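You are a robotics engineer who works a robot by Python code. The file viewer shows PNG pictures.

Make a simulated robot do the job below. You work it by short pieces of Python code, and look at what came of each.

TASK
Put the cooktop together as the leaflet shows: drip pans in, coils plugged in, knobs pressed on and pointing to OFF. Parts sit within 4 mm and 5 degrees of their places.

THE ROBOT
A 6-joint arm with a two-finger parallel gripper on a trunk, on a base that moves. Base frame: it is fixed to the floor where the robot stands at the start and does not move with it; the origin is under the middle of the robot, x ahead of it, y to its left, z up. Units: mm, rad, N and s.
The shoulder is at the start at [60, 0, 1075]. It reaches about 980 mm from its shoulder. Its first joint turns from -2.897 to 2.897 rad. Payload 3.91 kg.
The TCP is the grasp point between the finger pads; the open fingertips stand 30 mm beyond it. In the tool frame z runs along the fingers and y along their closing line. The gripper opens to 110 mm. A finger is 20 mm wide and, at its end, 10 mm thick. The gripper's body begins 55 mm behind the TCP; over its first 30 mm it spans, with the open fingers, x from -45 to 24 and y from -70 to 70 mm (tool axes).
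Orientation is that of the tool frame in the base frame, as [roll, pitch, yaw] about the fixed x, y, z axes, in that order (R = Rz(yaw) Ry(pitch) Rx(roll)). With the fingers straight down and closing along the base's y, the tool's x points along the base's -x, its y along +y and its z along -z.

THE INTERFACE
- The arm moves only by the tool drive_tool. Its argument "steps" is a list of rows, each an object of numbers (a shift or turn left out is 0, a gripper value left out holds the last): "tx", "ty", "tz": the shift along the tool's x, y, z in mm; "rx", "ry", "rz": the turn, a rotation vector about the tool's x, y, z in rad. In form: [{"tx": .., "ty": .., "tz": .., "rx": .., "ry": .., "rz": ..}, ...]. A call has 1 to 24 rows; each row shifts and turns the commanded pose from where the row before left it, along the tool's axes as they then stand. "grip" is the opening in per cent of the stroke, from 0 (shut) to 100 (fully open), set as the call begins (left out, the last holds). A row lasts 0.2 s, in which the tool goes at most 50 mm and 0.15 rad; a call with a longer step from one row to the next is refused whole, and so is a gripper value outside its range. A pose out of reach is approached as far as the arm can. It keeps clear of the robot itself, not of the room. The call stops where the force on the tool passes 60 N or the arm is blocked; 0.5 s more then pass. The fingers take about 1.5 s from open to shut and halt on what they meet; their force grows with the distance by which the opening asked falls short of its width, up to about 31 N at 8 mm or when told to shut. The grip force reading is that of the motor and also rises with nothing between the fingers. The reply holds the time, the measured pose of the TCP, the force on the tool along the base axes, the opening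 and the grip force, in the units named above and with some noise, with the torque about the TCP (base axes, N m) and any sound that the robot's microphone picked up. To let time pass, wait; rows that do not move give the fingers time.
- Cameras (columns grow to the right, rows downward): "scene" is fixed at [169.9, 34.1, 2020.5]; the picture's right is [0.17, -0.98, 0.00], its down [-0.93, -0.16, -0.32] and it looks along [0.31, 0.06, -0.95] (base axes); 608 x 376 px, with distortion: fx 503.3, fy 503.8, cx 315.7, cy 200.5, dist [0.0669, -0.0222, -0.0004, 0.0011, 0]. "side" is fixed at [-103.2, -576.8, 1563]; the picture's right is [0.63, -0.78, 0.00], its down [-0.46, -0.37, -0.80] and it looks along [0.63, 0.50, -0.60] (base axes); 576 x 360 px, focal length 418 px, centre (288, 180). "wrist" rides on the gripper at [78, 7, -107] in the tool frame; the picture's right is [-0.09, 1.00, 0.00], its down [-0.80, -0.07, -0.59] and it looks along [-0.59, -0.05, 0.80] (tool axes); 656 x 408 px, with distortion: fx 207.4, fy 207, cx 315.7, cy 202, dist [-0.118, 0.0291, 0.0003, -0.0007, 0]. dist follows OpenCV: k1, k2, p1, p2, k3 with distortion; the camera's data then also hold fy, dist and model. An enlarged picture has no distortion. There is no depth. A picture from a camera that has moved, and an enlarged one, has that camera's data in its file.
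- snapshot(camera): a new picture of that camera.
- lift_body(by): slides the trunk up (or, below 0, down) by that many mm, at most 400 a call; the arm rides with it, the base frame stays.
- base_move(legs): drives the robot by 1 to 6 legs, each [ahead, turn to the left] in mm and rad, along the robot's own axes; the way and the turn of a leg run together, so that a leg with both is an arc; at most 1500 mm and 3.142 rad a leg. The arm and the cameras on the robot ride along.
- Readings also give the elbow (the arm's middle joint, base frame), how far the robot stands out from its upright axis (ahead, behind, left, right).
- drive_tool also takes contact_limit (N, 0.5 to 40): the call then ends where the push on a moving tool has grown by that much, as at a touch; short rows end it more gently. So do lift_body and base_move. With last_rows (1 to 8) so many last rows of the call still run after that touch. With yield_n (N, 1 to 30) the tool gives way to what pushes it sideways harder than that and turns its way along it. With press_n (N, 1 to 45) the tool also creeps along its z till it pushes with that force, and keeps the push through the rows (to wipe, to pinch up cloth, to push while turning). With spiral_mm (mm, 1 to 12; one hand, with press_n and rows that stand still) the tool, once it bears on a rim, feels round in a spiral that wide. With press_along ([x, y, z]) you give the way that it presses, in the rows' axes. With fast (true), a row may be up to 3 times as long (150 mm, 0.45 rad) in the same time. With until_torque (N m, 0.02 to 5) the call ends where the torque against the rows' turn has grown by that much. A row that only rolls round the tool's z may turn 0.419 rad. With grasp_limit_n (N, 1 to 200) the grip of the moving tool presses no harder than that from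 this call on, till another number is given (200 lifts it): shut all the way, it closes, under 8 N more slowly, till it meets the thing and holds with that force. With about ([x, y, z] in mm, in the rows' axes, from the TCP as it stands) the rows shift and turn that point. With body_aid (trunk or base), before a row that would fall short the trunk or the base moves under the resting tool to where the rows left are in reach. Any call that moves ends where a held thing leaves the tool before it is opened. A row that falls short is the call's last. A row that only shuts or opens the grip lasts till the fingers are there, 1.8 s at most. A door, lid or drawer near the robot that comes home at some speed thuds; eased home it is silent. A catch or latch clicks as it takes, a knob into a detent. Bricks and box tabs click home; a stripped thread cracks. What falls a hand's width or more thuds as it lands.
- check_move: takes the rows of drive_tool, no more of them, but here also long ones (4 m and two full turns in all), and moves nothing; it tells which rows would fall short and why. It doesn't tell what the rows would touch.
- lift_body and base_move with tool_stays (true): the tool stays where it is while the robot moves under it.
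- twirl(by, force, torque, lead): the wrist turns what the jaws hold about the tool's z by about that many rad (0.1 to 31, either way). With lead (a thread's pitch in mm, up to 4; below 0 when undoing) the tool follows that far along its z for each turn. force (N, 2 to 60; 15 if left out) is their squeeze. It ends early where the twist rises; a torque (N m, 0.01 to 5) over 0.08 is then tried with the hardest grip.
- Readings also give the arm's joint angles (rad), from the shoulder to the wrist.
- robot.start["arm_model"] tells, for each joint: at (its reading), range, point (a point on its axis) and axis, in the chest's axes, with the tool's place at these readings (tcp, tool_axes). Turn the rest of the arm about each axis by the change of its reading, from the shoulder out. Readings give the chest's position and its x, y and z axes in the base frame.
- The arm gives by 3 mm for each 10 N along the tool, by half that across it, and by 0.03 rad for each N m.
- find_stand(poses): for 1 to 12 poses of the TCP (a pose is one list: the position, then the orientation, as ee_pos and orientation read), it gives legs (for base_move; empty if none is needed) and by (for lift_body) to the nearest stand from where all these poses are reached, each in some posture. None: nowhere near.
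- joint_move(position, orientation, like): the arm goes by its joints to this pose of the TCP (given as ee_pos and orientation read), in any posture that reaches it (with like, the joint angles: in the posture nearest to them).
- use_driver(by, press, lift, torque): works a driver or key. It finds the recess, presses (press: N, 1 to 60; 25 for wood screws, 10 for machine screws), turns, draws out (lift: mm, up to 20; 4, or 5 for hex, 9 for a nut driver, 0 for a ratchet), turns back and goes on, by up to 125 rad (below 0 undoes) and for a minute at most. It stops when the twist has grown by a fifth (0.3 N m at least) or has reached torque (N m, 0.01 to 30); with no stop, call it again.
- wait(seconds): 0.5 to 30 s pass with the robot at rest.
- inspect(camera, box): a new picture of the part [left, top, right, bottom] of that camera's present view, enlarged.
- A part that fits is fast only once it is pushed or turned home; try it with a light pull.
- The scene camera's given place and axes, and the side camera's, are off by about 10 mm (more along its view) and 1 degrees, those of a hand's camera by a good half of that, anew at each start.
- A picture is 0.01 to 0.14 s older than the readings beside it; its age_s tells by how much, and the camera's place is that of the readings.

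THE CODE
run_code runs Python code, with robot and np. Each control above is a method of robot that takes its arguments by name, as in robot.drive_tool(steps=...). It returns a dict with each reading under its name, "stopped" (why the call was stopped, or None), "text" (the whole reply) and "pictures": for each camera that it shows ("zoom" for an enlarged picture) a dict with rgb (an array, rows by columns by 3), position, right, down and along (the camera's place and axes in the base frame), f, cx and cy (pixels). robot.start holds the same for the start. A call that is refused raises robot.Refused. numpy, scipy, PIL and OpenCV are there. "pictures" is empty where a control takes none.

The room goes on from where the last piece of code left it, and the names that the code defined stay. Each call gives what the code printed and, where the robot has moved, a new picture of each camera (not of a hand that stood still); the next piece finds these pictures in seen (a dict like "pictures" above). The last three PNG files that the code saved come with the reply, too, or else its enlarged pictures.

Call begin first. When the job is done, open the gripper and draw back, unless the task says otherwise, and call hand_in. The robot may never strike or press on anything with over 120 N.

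Request:
begin()

```text
The code runs in /workdir/runs/start0.
time_s: 0.0
ee_pos: [394.6, 170.4, 1174.4]
orientation: [-3.141, 0.0, 3.141]
force: [0.2, 0.0, 0.9]
moment: [-0.01, 0.04, 0.0]
finger_gap: 110.0
finger_force: 0.1
joint angles: [-0.469, -0.054, 0.0, 1.991, 0.0, 1.204, 0.469]
elbow: [77.5, 7.0, 1474.7]
trunk travel left (down, up): [-500.0, 110.0]
robot x, y, heading: [0.7, -1.3, 0.001]
stands out: [447.0, 260.0, 263.0, 263.0]
chest position: [-0.5, -0.4, 1075.0]
chest axes: [[1.0, 0.0, 0.0], [0.0, 1.0, 0.0], [0.0, 0.0, 1.0]]
at 0 s; pictures: scene, wrist, side
```

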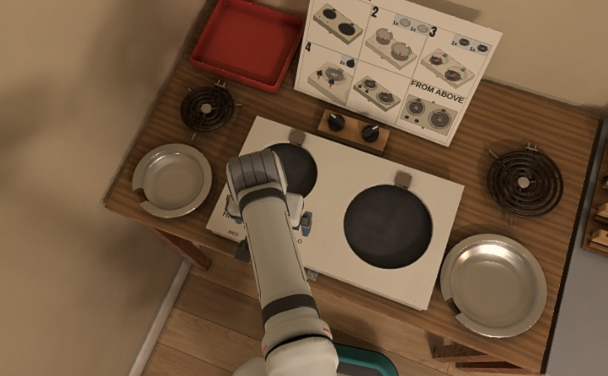

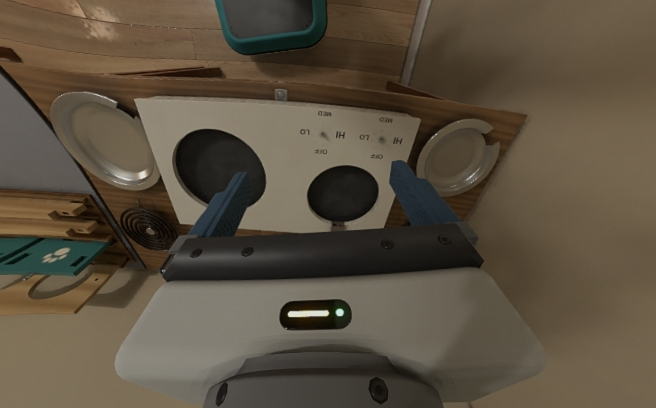

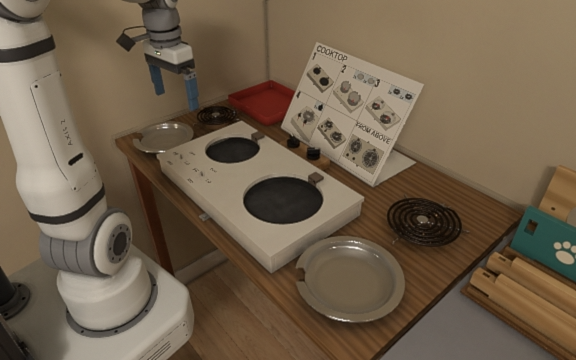

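```python
from PIL import Image
import cv2
def save(p,name):
    Image.fromarray(p['rgb'] if isinstance(p,dict) else p).save(name)
r=robot.inspect(camera='scene',box=[290,0,510,150]); save(r['pictures']['zoom'],'a.png')
print(r['pictures']['zoom']['rgb'].shape, {k:v for k,v in r['pictures']['zoom'].items() if k!='rgb'})
r=robot.inspect(camera='side',box=[275,35,430,190]); save(r['pictures']['zoom'],'b.png')
print(robot.start.keys()); print(robot.start['arm_model'])
print({k:v for k,v in robot.start['pictures']['wrist'].items() if k!='rgb'})
```

```text
(378, 608, 3) {'position': array([ 169.9,   34.1, 2020.5]), 'right': array([ 0.1729, -0.9849,  0.    ]), 'down': array([-0.9337, -0.1639, -0.3185]), 'along': array([ 0.3137,  0.0551, -0.9479]), 'f': 1280.9, 'cx': 92.1, 'cy': 504.4, 'age_s': 0.027}
dict_keys(['stopped', 'text', 'time_s', 'ee_pos', 'orientation', 'force', 'moment', 'finger_gap', 'finger_force', 'joint angles', 'elbow', 'trunk travel left (down, up)', 'robot x, y, heading', 'stands out', 'chest position', 'chest axes', 'pictures', 'arm_model'])
{'at': [-0.47019, -0.05428, 0.0, 1.99177, 0.0, 1.2041, 0.47019], 'range': [[-2.86234, 2.86234], [-1.46608, 2.05949], [0.0, 0.0], [0.03491, 2.56563], [-2.86234, 2.86234], [-2.00713, 2.00713], [-3.00197, 3.00197]], 'point': [[60.0, 0.0, -159.8], [60.0, 0.0, 0.2], [54.2, -3.0, 120.0], [74.3, 7.2, 401.6], [184.9, 63.4, 394.4], [394.2, 169.9, 304.2], [394.2, 169.9, 234.2]], 'axis': [[0.0, 0.0, -1.0], [-0.4531, 0.8915, 0.0], [0.0, 0.0, 0.0], [-0.4531, 0.8915, 0.0], [0.8322, 0.423, -0.3586], [-0.4531, 0.8915, 0.0], [0.0, 0.0, -1.0]], 'slides': [False, False, False, False, False, False, False], 'tcp': [394.2, 169.9, 99.2], 'tool_axes': [[-1.0, 0.0, 0.0], [0.0, 1.0, 0.0], [0.0, 0.0, -1.0]]}
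{'position': array([ 316.1,  176.6, 1282. ]), 'right': array([ 0.0892,  0.996 , -0.001 ]), 'down': array([ 0.8013, -0.0712,  0.594 ]), 'along': array([ 0.5916, -0.0538, -0.8044]), 'f': 207.4, 'cx': 315.7, 'cy': 202.0, 'fy': 207.0, 'dist': array([-0.118 ,  0.0291,  0.0003, -0.0007,  0.    ]), 'model': 'radial', 'age_s': 0.043}
at 0 s; pictures: a.png, b.png
```

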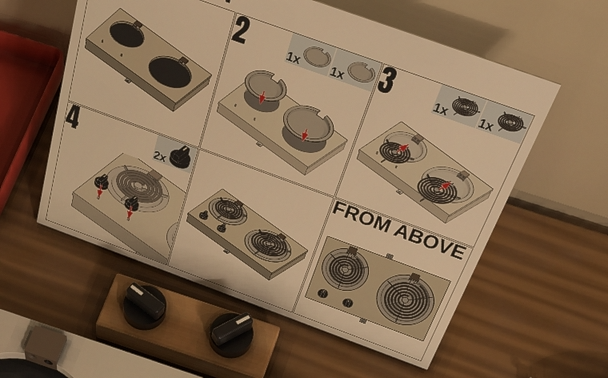

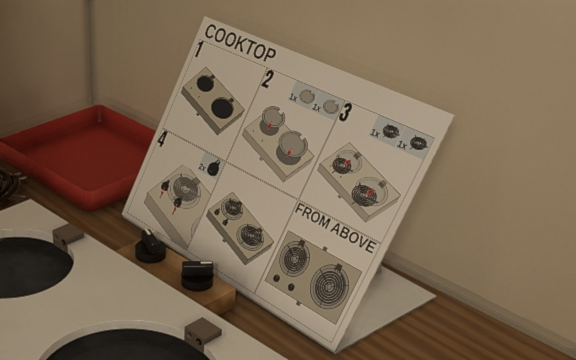

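```python
def zoom(cam,box,name=None):
    r=robot.inspect(camera=cam,box=box); p=r['pictures']['zoom']
    if name: save(p,name)
    return p
zoom('scene',[360,5,440,75],'a.png')
zoom('scene',[410,22,500,95],'b.png')
zoom('scene',[392,75,475,145],'c.png')
```

```text
at 0 s; pictures: a.png, b.png, c.png
```

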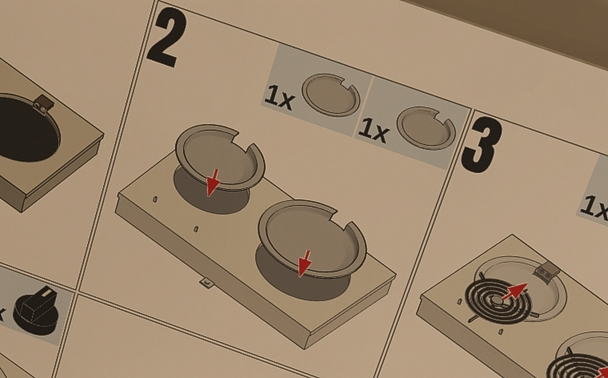

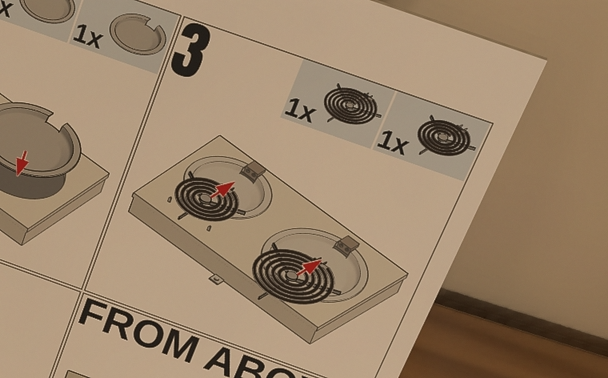

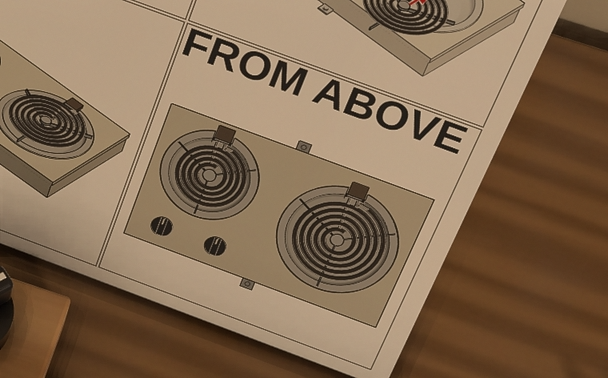

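```python
zoom('scene',[295,35,405,125],'a.png')
zoom('scene',[470,135,580,230],'b.png')
zoom('scene',[165,70,255,140],'c.png')
```

```text
at 0 s; pictures: a.png, b.png, c.png
```

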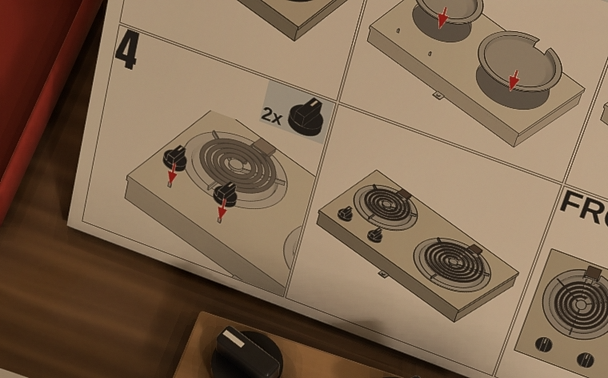

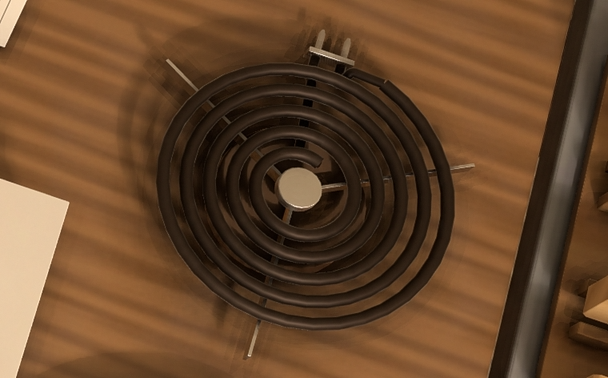

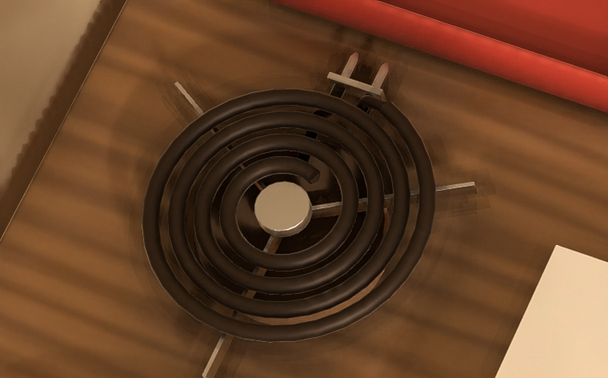

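```python
zoom('side',[375,185,475,255],'a.png')
zoom('side',[230,160,340,230],'b.png')
zoom('side',[280,225,420,330],'c.png')
```

```text
at 0 s; pictures: a.png, b.png, c.png
```

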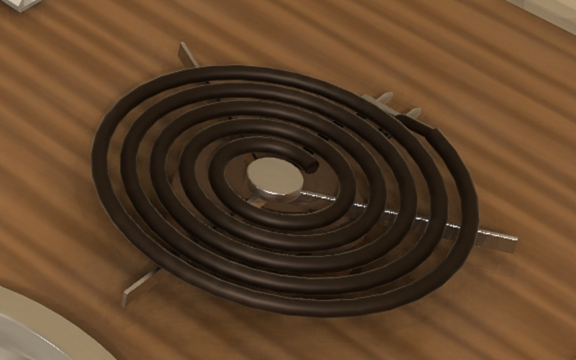

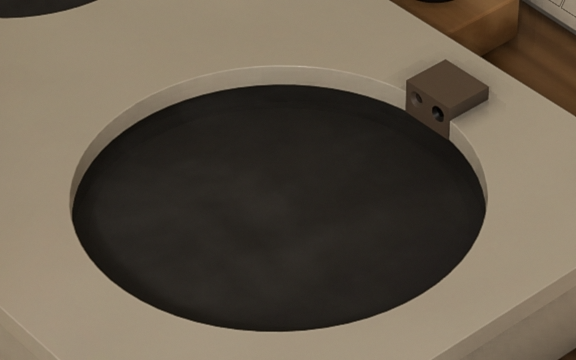

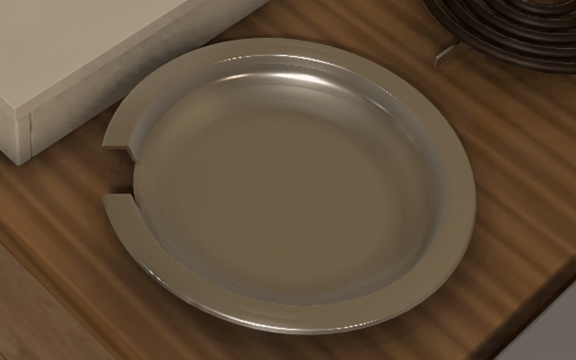

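```python
zoom('side',[155,135,245,195],'a.png')
zoom('side',[270,125,340,175],'b.png')
zoom('side',[120,95,250,165],'c.png')
```

```text
at 0 s; pictures: a.png, b.png, c.png
```

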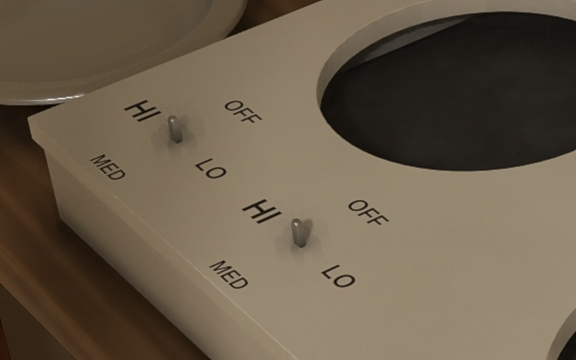

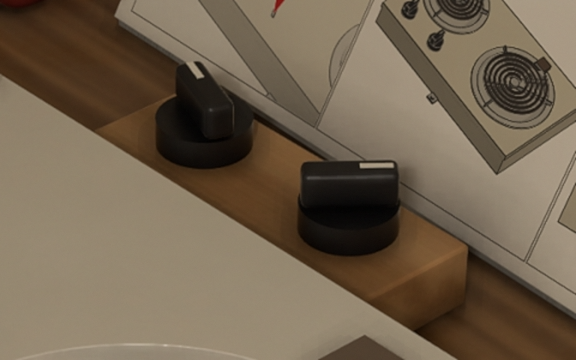

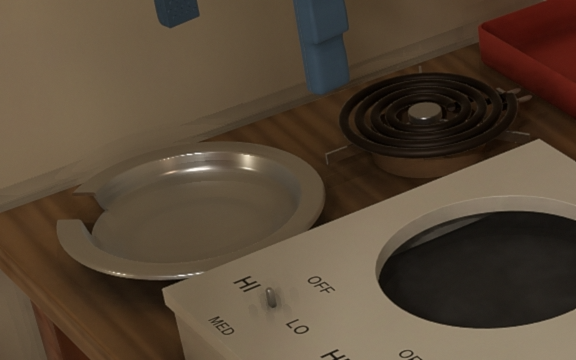

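```python
from scipy.spatial.transform import Rotation as Rot
np.set_printoptions(precision=2,suppress=True,linewidth=150)
def Kof(p): return np.array([[p['f'],0,p['cx']],[0,p.get('fy',p['f']),p['cy']],[0,0,1.]])
def Rof(p):
    M=np.array([p['right'],p['down'],p['along']]).T
    u,s,vt=np.linalg.svd(M); return u@vt
def ray(p,uv):
    d=p.get('dist',None)
    if d is None: d=np.zeros(5)
    n=cv2.undistortPointsIter(np.array([[uv]],float),Kof(p),np.array(d,float),None,None,(3,100,1e-9))[0,0]
    v=Rof(p)@np.array([n[0],n[1],1.]); return np.array(p['position'],float),v/np.linalg.norm(v)
def onz(p,uv,z):
    o,v=ray(p,uv); return o+v*(z-o[2])/v[2]
def proj(p,X):
    X=np.atleast_2d(np.array(X,float)); c=(X-p['position'])@Rof(p)
    d=p.get('dist',None)
    if d is None: d=np.zeros(5)
    return cv2.projectPoints(c,np.zeros(3),np.zeros(3),Kof(p),np.array(d,float))[0][:,0]
def tri(*obs):
    A=np.zeros((3,3));b=np.zeros(3);rs=[]
    for p,uv in obs:
        o,v=ray(p,uv);M=np.eye(3)-np.outer(v,v);A+=M;b+=M@o;rs.append((o,M))
    X=np.linalg.solve(A,b);return X,[round(float(np.linalg.norm(M@(X-o))),1) for o,M in rs]
S0=robot.start['pictures']['scene'];D0=robot.start['pictures']['side'];W0=robot.start['pictures']['wrist']
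for n,a,b in [('FR corner',(427,309),(273,257)),('BR',(464,185),(364,198)),('BL',(257,116),(242,121)),('FL',(206,227),(157,159)),
              ('coilB',(524,183),(423,219)),('coilS',(206,108),(216,115)),('sockB',(402,179),(316,177)),('sockS',(297,136),(257,135))]:
    print(n,tri((S0,a),(D0,b)))
for n,a,b in [('FR',(427,309),(134,99)),('FL',(206,227),(420,119))]:
    print(n,tri((S0,a),(W0,b)))
```

```text
FR corner (array([ 336.19, -179.2 ,  926.73]), [3.4, 3.4])
BR (array([ 624.53, -229.37,  928.71]), [3.0, 3.0])
BL (array([721.5 , 275.73, 923.51]), [0.1, 0.1])
FL (array([433.66, 335.82, 902.69]), [0.6, 0.6])
coilB (array([ 659.35, -367.64,  914.23]), [2.7, 2.7])
coilS (array([734.64, 412.38, 894.66]), [0.6, 0.6])
sockB (array([616.22, -89.72, 930.86]), [0.4, 0.4])
sockS (array([680.3 , 170.54, 930.87]), [2.3, 2.3])
FR (array([ 340.86, -189.43,  861.54]), [2.2, 2.2])
FL (array([404.66, 312.43, 994.96]), [6.7, 6.7])
at 0 s; pictures: none, as the robot has not moved
```

```python
last=dict(robot.start)
def Rrpy(o): return Rot.from_euler('xyz',o).as_matrix()
def Rdown(yaw_deg):
    # yaw 0: tool x = -base x (camera on the robot's side)
    return Rot.from_euler('z',yaw_deg,degrees=True).as_matrix()@np.diag([-1.,1,-1])
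def upd(r):
    global last
    last=r; return r
def pose():
    return np.array(last['ee_pos'],float),Rrpy(last['orientation'])
def rows_to(p0,R0,p1,R1,step=40,rstep=0.13,nmin=1):
    rv=Rot.from_matrix(R0.T@R1).as_rotvec(); ang=np.linalg.norm(rv)
    n=int(max(nmin,np.ceil(np.linalg.norm(p1-p0)/step),np.ceil(ang/rstep)))
    rows=[];R=R0.copy();dR=Rot.from_rotvec(rv/n).as_matrix()
    for i in range(n):
        t=R.T@((p1-p0)/n)
        rows.append(dict(tx=float(t[0]),ty=float(t[1]),tz=float(t[2]),rx=float(rv[0]/n),ry=float(rv[1]/n),rz=float(rv[2]/n)))
        R=R@dR
    return rows
def st(r=None):
    r=r or last
    R=Rrpy(r['orientation']); yaw=np.degrees(np.arctan2(-R[1,0],-R[0,0])); tilt=np.degrees(np.arccos(min(1,-R[2,2])))
    print('t',r['time_s'],'pos',r['ee_pos'],'yaw %.2f tilt %.2f'%(yaw,tilt),'F',r['force'],'M',r['moment'],'gap',r['finger_gap'],r['finger_force'],'stop',r['stopped'], ('SOUND:'+str(r['sound'])) if 'sound' in r else '')
def go(p,R=None,step=40,rstep=0.13,quiet=False,**kw):
    p0,R0=pose()
    if R is None: R=R0
    rows=rows_to(p0,R0,np.array(p,float),R,step,rstep)
    for i in range(0,len(rows),24):
        r=upd(robot.drive_tool(steps=rows[i:i+24],**kw))
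        if r['stopped']: break
    if not quiet or r['stopped']: st()
    return r
def chk(p,R):
    p0,R0=pose(); rows=rows_to(p0,R0,np.array(p,float),R,1000,1.0,nmin=6)
    return robot.check_move(steps=rows)['text']
def rpy(R): return list(Rot.from_matrix(R).as_euler('xyz'))
print(tri((S0,(502,32)),(D0,(423,85))))
print(robot.find_stand(poses=[[735,412,900]+rpy(Rdown(0)),[660,-368,900]+rpy(Rdown(0))])['text'])
print(chk([540,-110,1130],Rdown(-10)))
r=go([540,-110,1130],Rdown(-10)); print(r['text'])
```

```text
(array([ 885.9 , -224.38, 1130.61]), [6.1, 6.1])
legs: [[0.0, 0.464], [167.7, 0.0], [0.0, -0.464]]
by: 100.0
every row is in reach
t 2.1 pos [537.2, -110.7, 1129.6] yaw -9.89 tilt 0.19 F [-0.3, 0.2, 0.2] M [-0.02, 0.0, -0.01] gap 110.0 0.1 stop None 
time_s: 2.1
ee_pos: [537.2, -110.7, 1129.6]
orientation: [-3.14, -0.003, 2.969]
force: [-0.3, 0.2, 0.2]
moment: [-0.02, 0.0, -0.01]
finger_gap: 110.0
finger_force: 0.1
joint angles: [0.227, 0.257, 0.0, 1.742, -0.002, 1.147, -0.054]
elbow: [194.9, -31.3, 1448.5]
joints allow a turn about the tool's z of: [2.967, -2.967]
trunk travel left (down, up): [-500.0, 110.0]
robot x, y, heading: [0.7, -1.3, 0.001]
stands out: [586.0, 260.0, 263.0, 263.0]
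chest position: [-0.7, -0.3, 1075.1]
chest axes: [[1.0, 0.0, 0.0002], [0.0, 1.0, -0.0002], [-0.0002, 0.0002, 1.0]]
at 2 s; pictures: scene, wrist, side
```

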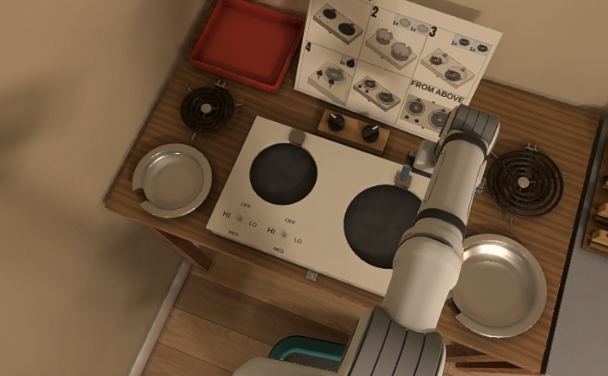

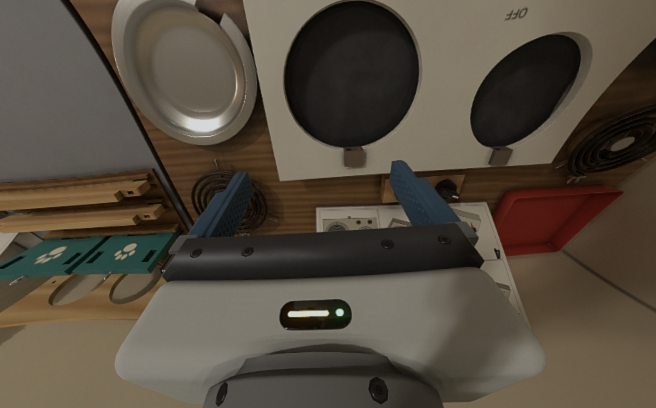

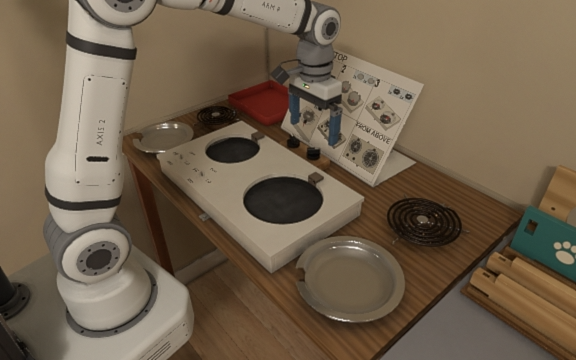

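```python
for i in range(4):
    r=upd(robot.wait(seconds=0.5)); st()
r=robot.snapshot(camera='wrist'); print(r.keys()); print(r['text'])
p=zoom('wrist',[300,120,410,190],'a.png'); print({k:v for k,v in p.items() if k!='rgb'})
zoom('scene',[205,195,320,265],'b.png')
zoom('wrist',[100,0,280,150],'c.png')
```

```text
t 2.6 pos [536.7, -110.6, 1129.6] yaw -9.89 tilt 0.24 F [0.2, 0.3, -0.2] M [0.05, -0.01, 0.03] gap 110.0 0.1 stop None 
t 3.1 pos [536.7, -110.5, 1129.6] yaw -9.89 tilt 0.24 F [-0.3, 0.1, -0.2] M [-0.02, -0.05, 0.05] gap 110.0 0.0 stop None 
t 3.6 pos [536.7, -110.5, 1129.6] yaw -9.89 tilt 0.24 F [0.4, 0.0, -0.5] M [0.01, -0.03, -0.03] gap 110.0 0.0 stop None 
t 4.1 pos [536.7, -110.5, 1129.6] yaw -9.89 tilt 0.24 F [0.9, 0.1, 0.7] M [0.0, -0.02, 0.0] gap 110.0 0.0 stop None 
dict_keys(['stopped', 'text', 'taken', 'pictures'])
taken
{'position': array([ 461.8,  -90. , 1235.9]), 'right': array([ 0.26,  0.97, -0.  ]), 'down': array([ 0.78, -0.21,  0.59]), 'along': array([ 0.57, -0.16, -0.8 ]), 'f': 1156.0, 'cx': 97.6, 'cy': 478.7, 'age_s': 0.036}
at 4 s; pictures: scene, wrist, side, a.png, b.png, c.png
```

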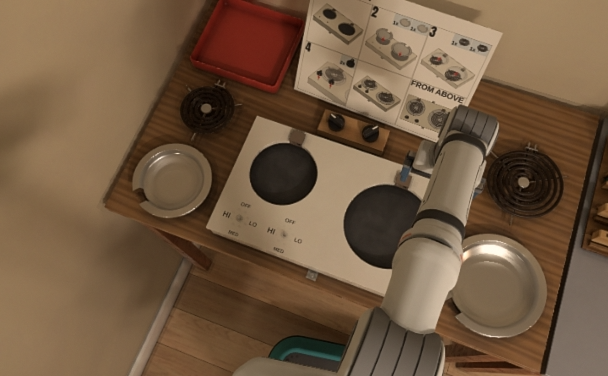

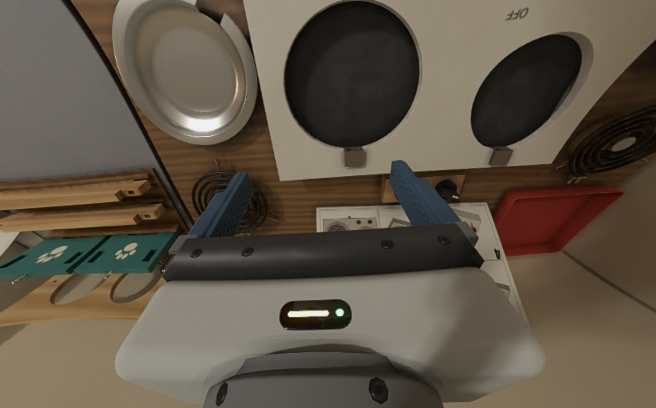

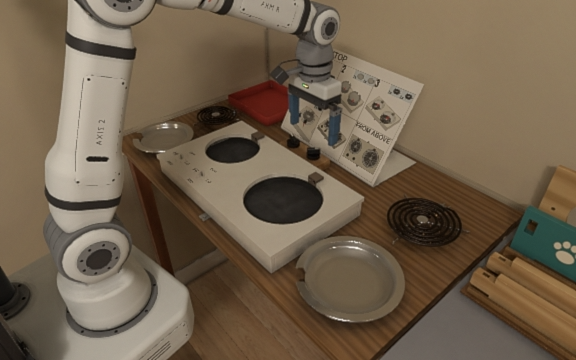

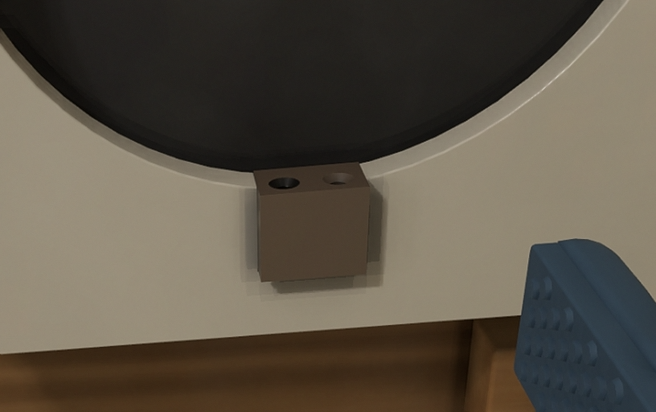

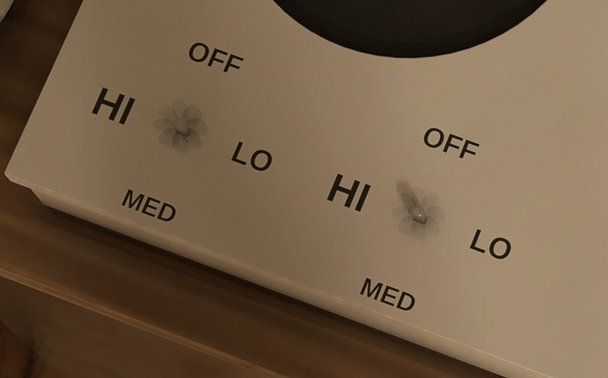

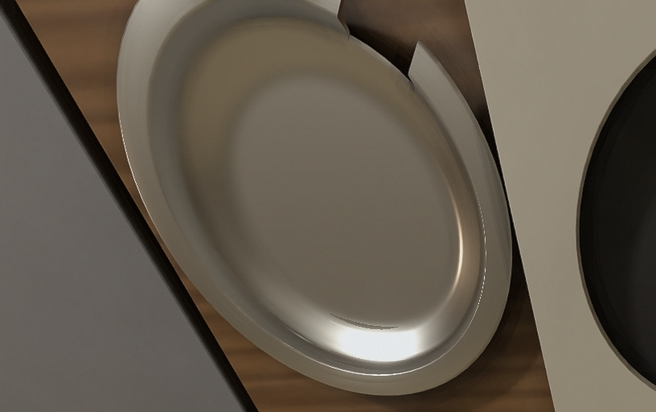

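```python
import time
CAL={'wrist':np.zeros(6),'scene':np.zeros(6),'side':np.zeros(6)}
def cal(p,c=None):
    if c is None: c=CAL[p.get('cam','wrist')]
    q=dict(p); R=Rof(p); q['position']=np.array(p['position'])+R@c[:3]; R=R@Rot.from_rotvec(c[3:]).as_matrix()
    q['right'],q['down'],q['along']=R.T; return q
def snap(cam='wrist'):
    p=robot.snapshot(camera=cam)['pictures'][cam]; p['cam']=cam; return p
def zoom(cam,box,name=None):
    p=robot.inspect(camera=cam,box=[int(round(b)) for b in box])['pictures']['zoom']; p['cam']=cam
    p['ee']=pose()
    if name: save(p,name)
    return p
def look(X,half,cam='wrist',name=None,p=None,minw=0):
    p=p or snap(cam); X=np.array(X,float)
    pts=X+np.array([[a,b,0] for a in(-half,half) for b in(-half,half)])
    uv=proj(cal(p),pts); H,W=p['rgb'].shape[:2]
    lo=uv.min(0);hi=uv.max(0); c=(lo+hi)/2; h=np.maximum((hi-lo)/2,[minw/2,minw/2*H/W])
    box=[max(0,c[0]-h[0]),max(0,c[1]-h[1]),min(W,c[0]+h[0]),min(H,c[1]+h[1])]
    return zoom(cam,box,name)
def ortho(p,c,half,res=0.25,yaw=0,usecal=True):
    # picture: up = +x (turned by yaw), left = +y
    q=cal(p) if usecal else p
    n=int(round(2*half/res)); g=(np.arange(n)-(n-1)/2)*res
    a=np.radians(yaw); ex=np.array([np.cos(a),np.sin(a),0]); ey=np.array([-np.sin(a),np.cos(a),0])
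    P=np.array(c,float)[None,None]-g[:,None,None]*ex-g[None,:,None]*ey
    C=(P-q['position'])@Rof(q); x=C[...,0]/C[...,2]; y=C[...,1]/C[...,2]
    d=q.get('dist',None)
    if d is not None:
        r2=x*x+y*y; k=1+d[0]*r2+d[1]*r2*r2+d[4]*r2**3
        x,y=x*k+2*d[2]*x*y+d[3]*(r2+2*x*x),y*k+d[2]*(r2+2*y*y)+2*d[3]*x*y
    u=x*q['f']+q['cx']; v=y*q.get('fy',q['f'])+q['cy']
    u[C[...,2]<=0]=-1
    return cv2.remap(q['rgb'],u.astype(np.float32),v.astype(np.float32),cv2.INTER_CUBIC)
def goto(p,R=None,tol=0.4,n=3,**kw):
    if R is None: R=pose()[1]
    r=go(p,R,quiet=True,**kw)
    for i in range(n):
        if r['stopped']: break
        p0,R0=pose()
        if np.linalg.norm(p0-p)<tol and np.linalg.norm(Rot.from_matrix(R0.T@R).as_rotvec())<0.003: break
        r=go(p,R,quiet=True,**kw)
    st(); return r
for cam in('scene','side'): robot.start['pictures'][cam]['cam']=cam
print(onz(S0,(239,218),920),onz(S0,(283,233),920))
t=time.time()
goto([500,190,1080],Rdown(-10))
print(time.time()-t);t=time.time()
V=[]
p=look([460,205,920],100,name='a.png'); V.append(p); print(time.time()-t)
save(ortho(p,[460,205,920],100,0.33,-10),'b.png')
```

```text
[462.51 262.85 920.  ] [445.18 157.38 920.  ]
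t 7.9 pos [499.7, 191.2, 1078.5] yaw -10.40 tilt 0.15 F [-0.4, 0.3, 0.5] M [0.02, 0.0, 0.01] gap 110.0 0.0 stop None 
2.214435338973999
2.659727096557617
at 8 s; pictures: scene, wrist, side, a.png, b.png
```

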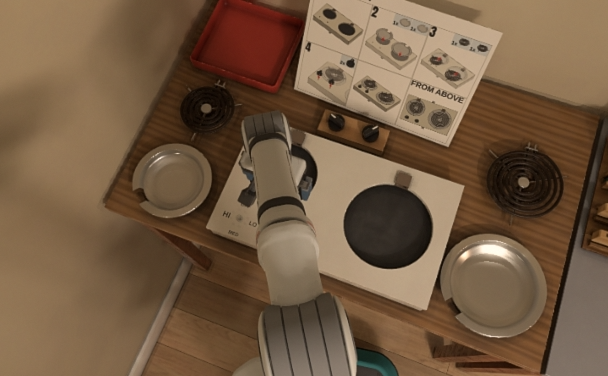

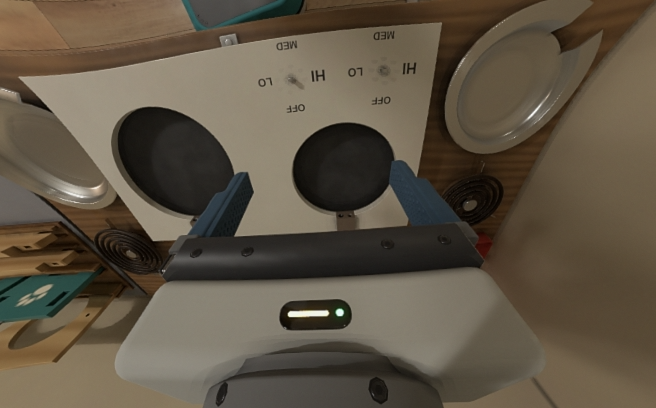

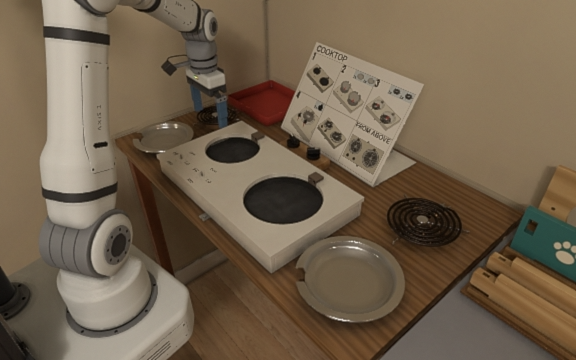

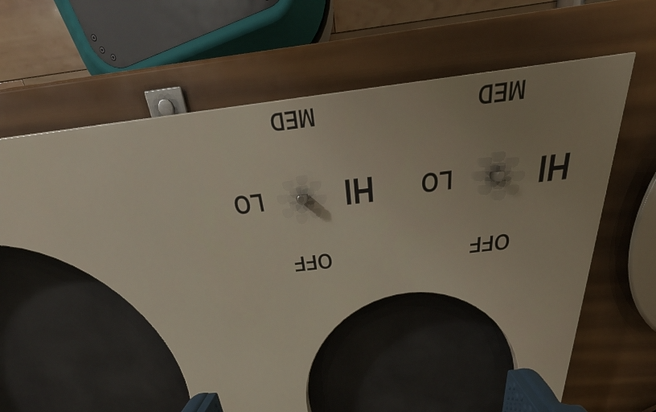

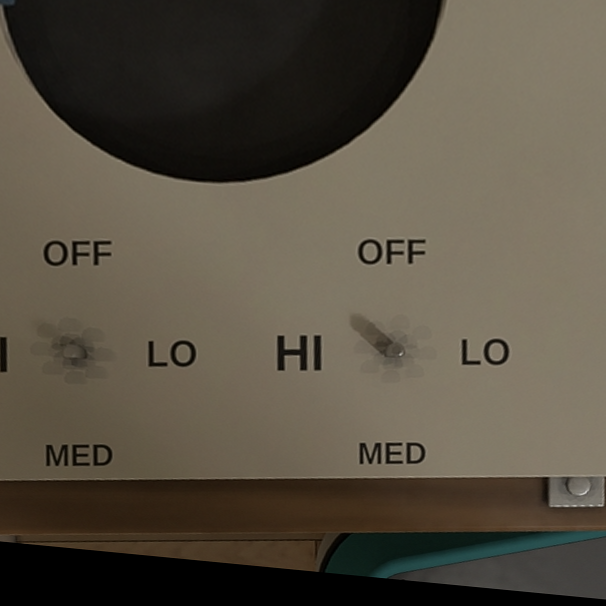

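```python
C0=np.array([455,215,920.])
V=[]
def camat(campos_xy,z,yaw):
    R=Rdown(yaw); off=R@np.array([78,7,-107.]); return np.array([campos_xy[0]-off[0],campos_xy[1]-off[1],z]),R
def view(dist,side,z,yaw,c=C0):
    a=np.radians(yaw); f=np.array([np.cos(a),np.sin(a)]); l=np.array([-f[1],f[0]])
    return camat(c[:2]-dist*f+side*l,z,yaw)
for args in [(60,0,1040,-10),(60,0,1030,50),(70,0,1060,100),(60,0,1030,-70),(70,0,1060,-110),(110,40,1130,-10),(60,-90,1030,-10),(60,90,1030,-10)]:
    P,R=view(*args)
    print(args,P)
    go(P,R); go(P,R); upd(robot.wait(seconds=0.5)); st()
    V.append(look(C0,100))
ims=[ortho(p,C0,110,0.66,-10) for p in V]
save(np.vstack([np.hstack(ims[:4]),np.hstack(ims[4:])]),'a.png')
```

```text
(60, 0, 1040, -10) [ 471.51  204.98 1040.  ]
t 8.7 pos [471.9, 205.3, 1037.6] yaw -9.83 tilt 0.25 F [-0.7, -0.7, -0.1] M [0.02, -0.01, -0.04] gap 110.0 0.0 stop None 
t 9.1 pos [472.0, 204.2, 1041.3] yaw -10.00 tilt 0.23 F [-0.9, 0.8, 0.5] M [0.0, -0.02, -0.05] gap 110.0 0.0 stop None 
t 9.6 pos [472.2, 204.3, 1041.1] yaw -10.00 tilt 0.23 F [0.9, -0.1, 0.2] M [0.0, 0.01, -0.02] gap 110.0 0.0 stop None 
(60, 0, 1030, 50) [ 471.93  224.29 1030.  ]
t 11.9 pos [471.8, 225.2, 1030.1] yaw 50.23 tilt 0.11 F [-0.2, 0.1, 0.5] M [0.0, -0.01, 0.0] gap 110.0 0.0 stop None 
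t 12.2 pos [472.8, 224.6, 1029.3] yaw 50.05 tilt 0.21 F [-0.7, 0.8, -0.6] M [0.04, 0.0, 0.01] gap 110.0 0.2 stop None 
t 12.7 pos [472.7, 224.6, 1029.4] yaw 50.05 tilt 0.21 F [0.3, -0.7, 0.0] M [-0.01, 0.0, 0.02] gap 110.0 0.0 stop None 
(70, 0, 1060, 100) [ 460.5   224.09 1060.  ]
t 14.5 pos [459.5, 224.3, 1062.2] yaw 100.13 tilt 0.47 F [0.3, 0.7, -0.1] M [-0.03, 0.0, 0.01] gap 110.0 0.0 stop None 
t 15.0 pos [461.1, 224.1, 1058.2] yaw 99.79 tilt 0.12 F [1.3, -0.5, 0.4] M [0.02, -0.04, 0.01] gap 110.0 0.1 stop None 
t 15.5 pos [460.8, 224.1, 1058.4] yaw 99.67 tilt 0.15 F [0.3, 0.0, -0.7] M [0.02, 0.02, -0.01] gap 110.0 0.1 stop None 
(60, 0, 1030, -70) [ 454.58  195.69 1030.  ]
t 20.5 pos [453.1, 194.0, 1031.5] yaw -70.22 tilt 0.23 F [-0.1, -0.2, 0.3] M [0.0, -0.02, -0.02] gap 110.0 0.1 stop None 
t 21.2 pos [455.2, 195.6, 1029.5] yaw -70.16 tilt 0.23 F [-0.6, -0.6, -0.8] M [-0.01, 0.03, 0.01] gap 110.0 0.0 stop None 
t 21.7 pos [455.5, 195.7, 1029.1] yaw -70.16 tilt 0.23 F [0.7, 0.8, -0.9] M [0.0, -0.04, -0.01] gap 110.0 0.1 stop None 
(70, 0, 1060, -110) [ 445.69  209.88 1060.  ]
t 23.2 pos [446.4, 211.5, 1060.5] yaw -109.76 tilt 0.29 F [1.1, 0.7, 0.3] M [-0.01, -0.01, -0.02] gap 110.0 0.0 stop None 
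t 23.9 pos [446.4, 209.7, 1058.8] yaw -109.64 tilt 0.38 F [-0.2, -0.6, 0.2] M [0.01, 0.04, 0.0] gap 110.0 0.1 stop None 
t 24.4 pos [446.1, 209.6, 1058.9] yaw -109.64 tilt 0.38 F [0.3, 0.0, 0.5] M [0.01, 0.0, 0.01] gap 110.0 0.1 stop None 
(110, 40, 1130, -10) [ 429.22  253.06 1130.  ]
t 27.6 pos [427.8, 251.1, 1132.7] yaw -10.29 tilt 0.15 F [-0.7, 0.1, 0.1] M [-0.03, 0.03, 0.02] gap 110.0 0.1 stop None 
t 28.3 pos [429.0, 253.3, 1128.4] yaw -9.77 tilt 0.27 F [-0.2, -0.3, -0.7] M [0.03, 0.01, -0.03] gap 110.0 0.1 stop None 
t 28.8 pos [429.0, 253.4, 1128.5] yaw -9.77 tilt 0.19 F [-0.1, -0.5, -0.4] M [-0.04, -0.01, 0.01] gap 110.0 0.0 stop None 
(60, -90, 1030, -10) [ 455.88  116.35 1030.  ]
t 30.3 pos [455.8, 113.0, 1030.2] yaw -10.40 tilt 0.15 F [-0.6, 0.2, -0.7] M [0.04, 0.01, -0.01] gap 110.0 0.0 stop None 
t 31.0 pos [456.1, 118.2, 1030.3] yaw -9.77 tilt 0.24 F [-0.5, 0.1, 0.2] M [0.0, 0.02, 0.03] gap 110.0 0.1 stop None 
t 31.5 pos [456.4, 118.5, 1030.0] yaw -9.77 tilt 0.24 F [0.3, 0.2, 0.7] M [0.03, 0.0, 0.03] gap 110.0 0.1 stop None 
(60, 90, 1030, -10) [ 487.14  293.61 1030.  ]
t 32.9 pos [486.7, 295.1, 1033.0] yaw -9.83 tilt 0.29 F [-0.3, -0.6, 0.1] M [0.02, -0.01, 0.0] gap 110.0 0.0 stop None 
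t 33.4 pos [487.8, 293.5, 1027.5] yaw -10.29 tilt 0.41 F [-0.7, 0.2, -0.4] M [0.0, -0.02, -0.01] gap 110.0 0.0 stop None 
t 33.9 pos [487.4, 293.4, 1027.8] yaw -10.18 tilt 0.30 F [0.8, 0.0, 0.5] M [0.01, 0.0, 0.0] gap 110.0 0.0 stop None
at 34 s; pictures: scene, wrist, side, a.png
```

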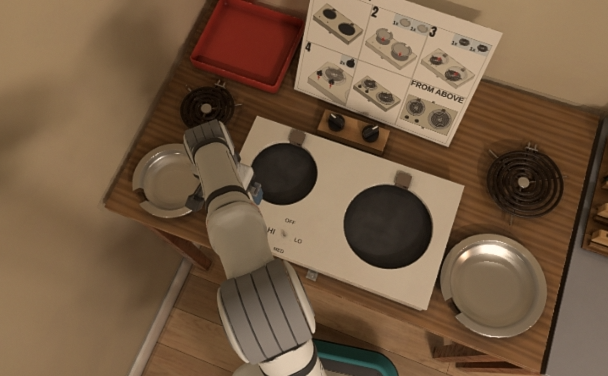

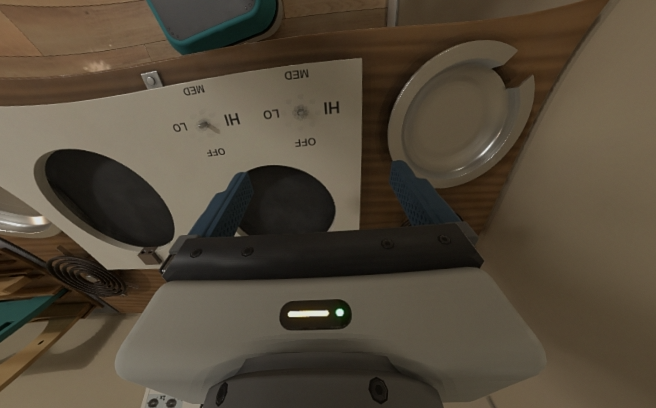

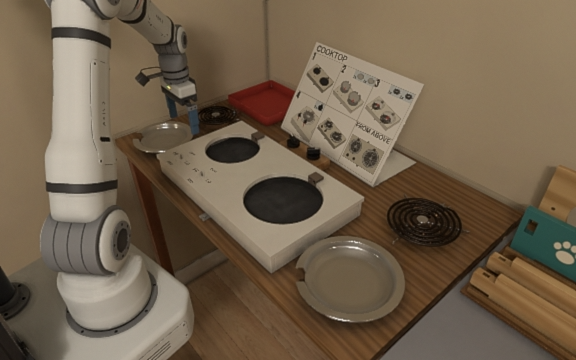

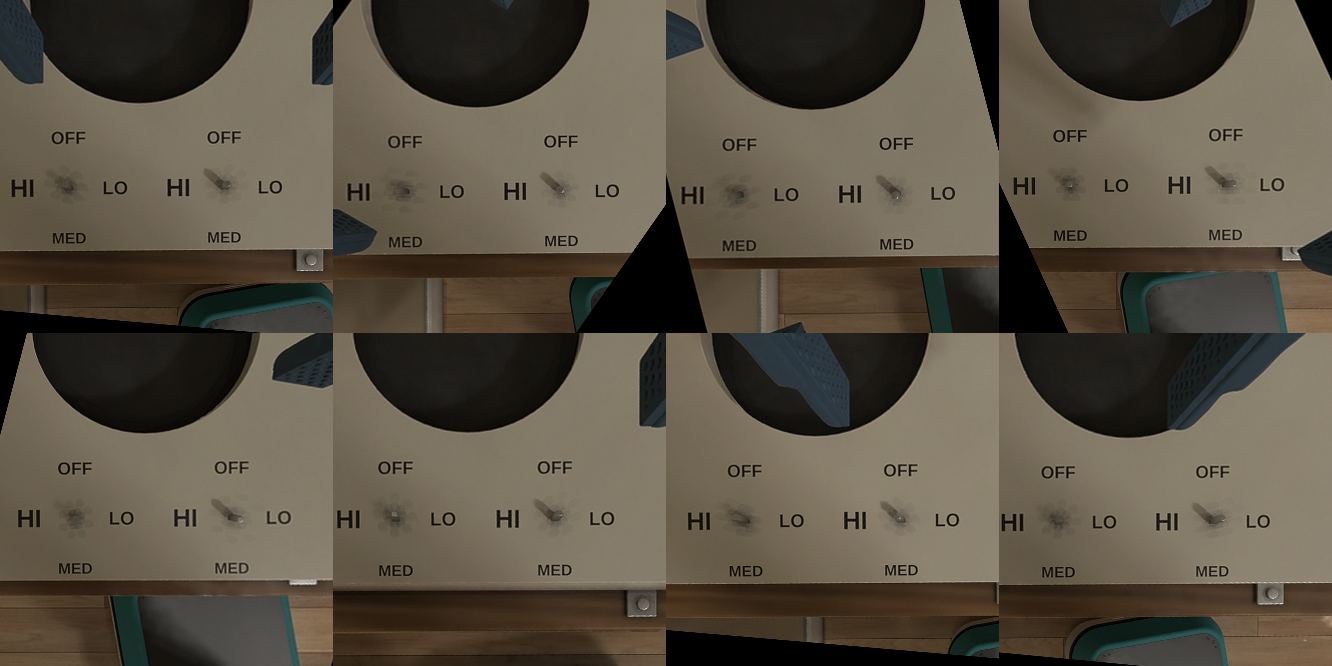

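```python
from scipy.optimize import least_squares
def o2w(c,half,res,yaw,px):
    n=int(round(2*half/res)); a=np.radians(yaw); ex=np.array([np.cos(a),np.sin(a),0]); ey=np.array([-np.sin(a),np.cos(a),0])
    return np.array(c,float)-(px[1]-(n-1)/2)*res*ex-(px[0]-(n-1)/2)*res*ey
def gray(im): return cv2.cvtColor(im,cv2.COLOR_RGB2GRAY).astype(np.float32)
def match(T,I):
    m=cv2.matchTemplate(I,T,cv2.TM_CCOEFF_NORMED); _,s,_,(x,y)=cv2.minMaxLoc(m)
    if 0<x<m.shape[1]-1 and 0<y<m.shape[0]-1:
        dx=(m[y,x-1]-m[y,x+1])/(2*(m[y,x-1]-2*m[y,x]+m[y,x+1])); dy=(m[y-1,x]-m[y+1,x])/(2*(m[y-1,x]-2*m[y,x]+m[y+1,x]))
    else: return None,0
    return np.array([x+dx+(T.shape[1]-1)/2,y+dy+(T.shape[0]-1)/2]),s
LAB=np.array([o2w(C0,110,0.66,-10,px) for px in [(68,138),(224,138),(22,188),(115,188),(178,188),(270,188),(69,238),(224,238)]])
def observe(V,LAB,ref):
    obs=[]
    for j,L in enumerate(LAB):
        T=gray(ortho(ref,L,13,0.2,-10))[25:-25]
        for i,p in enumerate(V):
            I=gray(ortho(p,L,22,0.2,-10)); px,s=match(T,I)
            if s>0.85:
                X=o2w(L,22,0.2,-10,px); obs.append((i,j,proj(cal(p),X)[0]))
    return obs
for it in range(2):
    obs=observe(V,LAB,V[0])
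    def res(x):
        c=x[:6]; L=np.c_[x[7:].reshape(-1,2),np.full(8,x[6])]
        out=[]
        for i,j,uv in obs:
            out+=list((onz(cal(V[i],c),uv,x[6])-L[j])[:2])
        return np.r_[out,c[:3]/30,c[3:]/0.05]
    x0=np.r_[CAL['wrist'],LAB[0,2],LAB[:,:2].ravel()]
    s=least_squares(res,x0,x_scale=np.r_[1,1,1,.01,.01,.01,np.ones(17)])
    CAL['wrist']=s.x[:6]; LAB=np.c_[s.x[7:].reshape(-1,2),np.full(8,s.x[6])]
    e=s.fun[:-6].reshape(-1,2)
    print(len(obs),s.x[:3],np.degrees(s.x[3:6]),s.x[6],'rms',np.sqrt((e**2).mean()))
    cov=np.linalg.inv(s.jac.T@s.jac)*(e**2).mean(); print(np.sqrt(np.diag(cov))[:7])
for i in range(8): print(i,e[[k for k,o in enumerate(obs) if o[0]==i]].mean(0), e[[k for k,o in enumerate(obs) if o[0]==i]].std(0))
print(LAB)
```

```text
64 [-0.54 -4.35  9.22] [ 1.56 -0.51 -0.52] 890.456611203422 rms 0.4327471202279787
[0.37 5.84 7.88 0.   0.   0.   9.85]
64 [-0.57 -4.35  9.22] [ 1.56 -0.51 -0.52] 890.4282575466439 rms 0.4335692351527264
[0.37 5.85 7.89 0.   0.   0.   9.87]
0 [0.36 0.46] [0.03 0.09]
1 [ 0.17 -0.83] [0.12 0.2 ]
2 [-0.7  -0.13] [0.1  0.33]
3 [-0.19  0.57] [0.18 0.22]
4 [-0.47  0.16] [0.15 0.25]
5 [0.39 0.05] [0.07 0.11]
6 [ 0.34 -0.19] [0.1  0.16]
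7 [ 0.1  -0.09] [0.09 0.29]
[[484.77 276.3  890.43]
 [466.09 167.3  890.43]
 [455.51 314.47 890.43]
 [444.29 249.67 890.43]
 [436.67 205.55 890.43]
 [425.47 140.86 890.43]
 [414.92 287.97 890.43]
 [395.98 179.22 890.43]]
at 34 s; pictures: none, as the robot has not moved
```

```python
def Rt(yaw,pitch=0,roll=0):
    # pitch>0: about tool y ; roll: about tool x
    return Rdown(yaw)@Rot.from_euler('yx',[pitch,roll],degrees=True).as_matrix()
cmd=[pose()[0].copy(),pose()[1].copy()]
LOG=[]
def mv(p,R=None,step=40,rstep=0.13,quiet=False,tail=0,**kw):
    """move the commanded pose to p,R"""
    if R is None: R=cmd[1]
    p=np.array(p,float)
    rows=rows_to(cmd[0],cmd[1],p,R,step,rstep)+[dict(tx=0.)]*tail
    for i in range(0,len(rows),24):
        r=upd(robot.drive_tool(steps=rows[i:i+24],**kw))
        if r['stopped']: break
    if r['stopped']: cmd[0],cmd[1]=pose()
    else: cmd[0],cmd[1]=p.copy(),R.copy()
    p1,R1=pose(); e=np.r_[p1-p,np.degrees(Rot.from_matrix(R1@R.T).as_rotvec())]; LOG.append(e)
    if not quiet or r['stopped']: st(); print('   err',e)
    return r
def aim(R,c,dist,uvdir=(0,-0.25)):
    # tool position so that the camera sees c at that distance
    Rc=R@np.array([[-0.09,1,0],[-0.8,-0.07,-0.59],[-0.59,-0.05,0.8]]).T
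    d=Rc@np.array([uvdir[0],uvdir[1],1.]); d/=np.linalg.norm(d)
    return c-d*dist-R@np.array([78,7,-107.])
C0=np.array([440,225,898.])
for (y,pi,ro) in [(-10,30,0),(-10,-25,0),(-10,10,30),(-10,10,-30),(80,20,0)]:
    R=Rt(y,pi,ro); P=aim(R,C0,290); print(P,R[:,2],chk(P,R))
```

```text
[ 492.11  218.04 1053.62] [-0.49  0.09 -0.87] every row is in reach
[ 344.51  244.07 1030.29] [ 0.42 -0.07 -0.91] every row is in reach
[ 450.77  308.4  1039.11] [-0.26 -0.45 -0.85] every row is in reach
[ 422.26  146.69 1041.3 ] [-0.09  0.52 -0.85] every row is in reach
[ 442.13  249.71 1060.38] [-0.06 -0.34 -0.94] every row is in reach
at 34 s; pictures: scene, wrist, side
```

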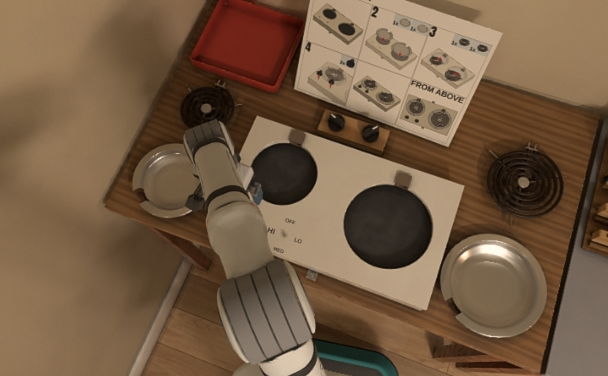

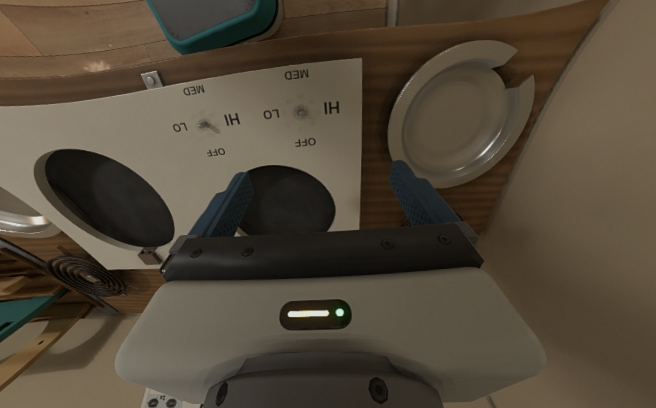

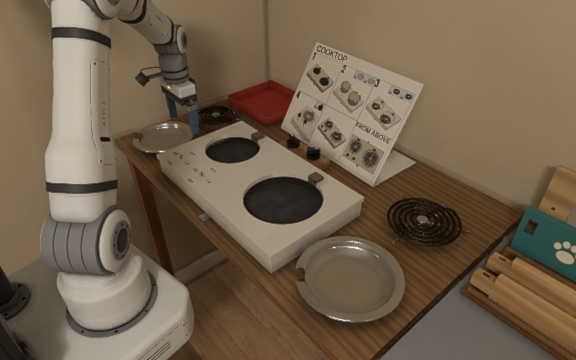

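```python
for (y,pi,ro) in [(-10,30,0),(-10,-25,0),(-10,10,30),(-10,10,-30),(80,20,0)]:
    R=Rt(y,pi,ro); P=aim(R,C0,290); mv(P,R); upd(robot.wait(seconds=0.5)); st()
    V.append(look(C0,95))
def calib():
    global LAB
    for it in range(2):
        obs=observe(V,LAB,V[0])
        def res(x):
            c=x[:6]; L=np.c_[x[7:].reshape(-1,2),np.full(8,x[6])]
            Q=[cal(v,c) for v in V]
            out=[]
            for i,j,uv in obs:
                out+=list((onz(Q[i],uv,x[6])-L[j])[:2])
            return np.r_[out,c[:3]/30,c[3:]/0.05]
        x0=np.r_[CAL['wrist'],LAB[0,2],LAB[:,:2].ravel()]
        s=least_squares(res,x0,x_scale=np.r_[1,1,1,.01,.01,.01,np.ones(17)])
        CAL['wrist']=s.x[:6]; LAB=np.c_[s.x[7:].reshape(-1,2),np.full(8,s.x[6])]
        e=s.fun[:-6].reshape(-1,2)
        print(len(obs),s.x[:3],np.degrees(s.x[3:6]),s.x[6],'rms',np.sqrt((e**2).mean()))
    for i in range(len(V)):
        k=[k for k,o in enumerate(obs) if o[0]==i]
        if k: print(i,len(k),e[k].mean(0),e[k].std(0))
    print(LAB); return obs
obs=calib()
```

```text
t 35.1 pos [490.1, 221.4, 1054.9] yaw -9.72 tilt 30.03 F [0.0, -0.1, -0.6] M [-0.04, -0.01, -0.01] gap 110.0 0.0 stop None 
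   err [-2.01  3.36  1.28  0.67 -0.09 -0.11]
t 35.6 pos [490.3, 221.2, 1054.8] yaw -9.72 tilt 30.03 F [-0.3, 0.2, 0.4] M [0.02, -0.02, 0.02] gap 110.0 0.1 stop None 
t 37.6 pos [344.9, 244.7, 1032.3] yaw -9.83 tilt 25.21 F [0.2, 0.1, -0.2] M [-0.02, 0.02, 0.0] gap 110.0 0.1 stop None 
   err [ 0.39  0.63  2.01  0.25 -0.26  0.3 ]
t 38.1 pos [344.5, 244.7, 1032.2] yaw -9.89 tilt 25.10 F [0.0, 0.5, -0.1] M [0.02, 0.02, -0.01] gap 110.0 0.0 stop None 
t 39.9 pos [450.4, 308.8, 1039.8] yaw -14.99 tilt 31.21 F [-0.7, 0.6, 0.2] M [0.02, -0.02, -0.01] gap 110.0 0.1 stop None 
   err [-0.37  0.4   0.69  0.35  0.09  0.  ]
t 40.4 pos [452.3, 308.9, 1039.0] yaw -15.10 tilt 31.03 F [0.0, 1.1, 0.5] M [-0.03, 0.01, 0.0] gap 110.0 0.1 stop None 
t 42.6 pos [422.0, 144.8, 1041.3] yaw -5.02 tilt 32.04 F [0.5, 0.6, -0.3] M [0.02, -0.02, 0.01] gap 110.0 0.0 stop None 
   err [-0.26 -1.89 -0.    0.58 -0.05 -0.15]
t 43.1 pos [422.0, 144.9, 1041.1] yaw -5.02 tilt 31.98 F [-0.6, -0.5, -0.2] M [-0.02, -0.01, 0.04] gap 110.0 0.0 stop None 
t 46.1 pos [442.6, 249.5, 1060.7] yaw 80.13 tilt 19.83 F [0.3, 0.1, 0.0] M [-0.01, 0.01, -0.02] gap 110.0 0.0 stop None 
   err [ 0.47 -0.21  0.32  0.11 -0.38  0.26]
t 46.6 pos [442.7, 249.9, 1060.5] yaw 79.90 tilt 19.83 F [-0.5, 0.7, -0.1] M [-0.01, -0.03, 0.01] gap 110.0 0.0 stop None 
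88 [-0.42  6.5  -5.21] [ 1.56 -0.53 -0.53] 909.1128356372884 rms 0.44314994104870437
104 [-0.59  5.95 -6.1 ] [ 1.36 -0.55 -0.39] 909.3395987945352 rms 0.5280696632715668
0 8 [0.17 0.42] [0.03 0.09]
1 8 [ 0.1  -0.83] [0.1  0.13]
2 8 [-0.82 -0.08] [0.08 0.23]
3 8 [-0.31  0.5 ] [0.19 0.22]
4 8 [-0.69  0.07] [0.11 0.19]
5 8 [ 0.59 -0.08] [0.07 0.15]
6 8 [ 0.42 -0.26] [0.05 0.13]
7 8 [-0.16  0.08] [0.12 0.26]
8 8 [ 0.82 -0.38] [0.1  0.03]
9 8 [ 0.38 -0.38] [0.26 0.04]
10 8 [0.   0.67] [0.3  0.11]
11 8 [-0.95  0.73] [0.48 0.08]
12 8 [ 0.45 -0.46] [0.08 0.13]
[[484.44 275.21 909.34]
 [465.56 166.5  909.34]
 [455.26 313.1  909.34]
 [443.91 248.67 909.34]
 [436.21 204.75 909.34]
 [424.87 140.3  909.34]
 [414.78 286.65 909.34]
 [395.66 178.61 909.34]]
at 47 s; pictures: scene, wrist, side, 094_zoom.png, 098_zoom.png, 102_zoom.png
```

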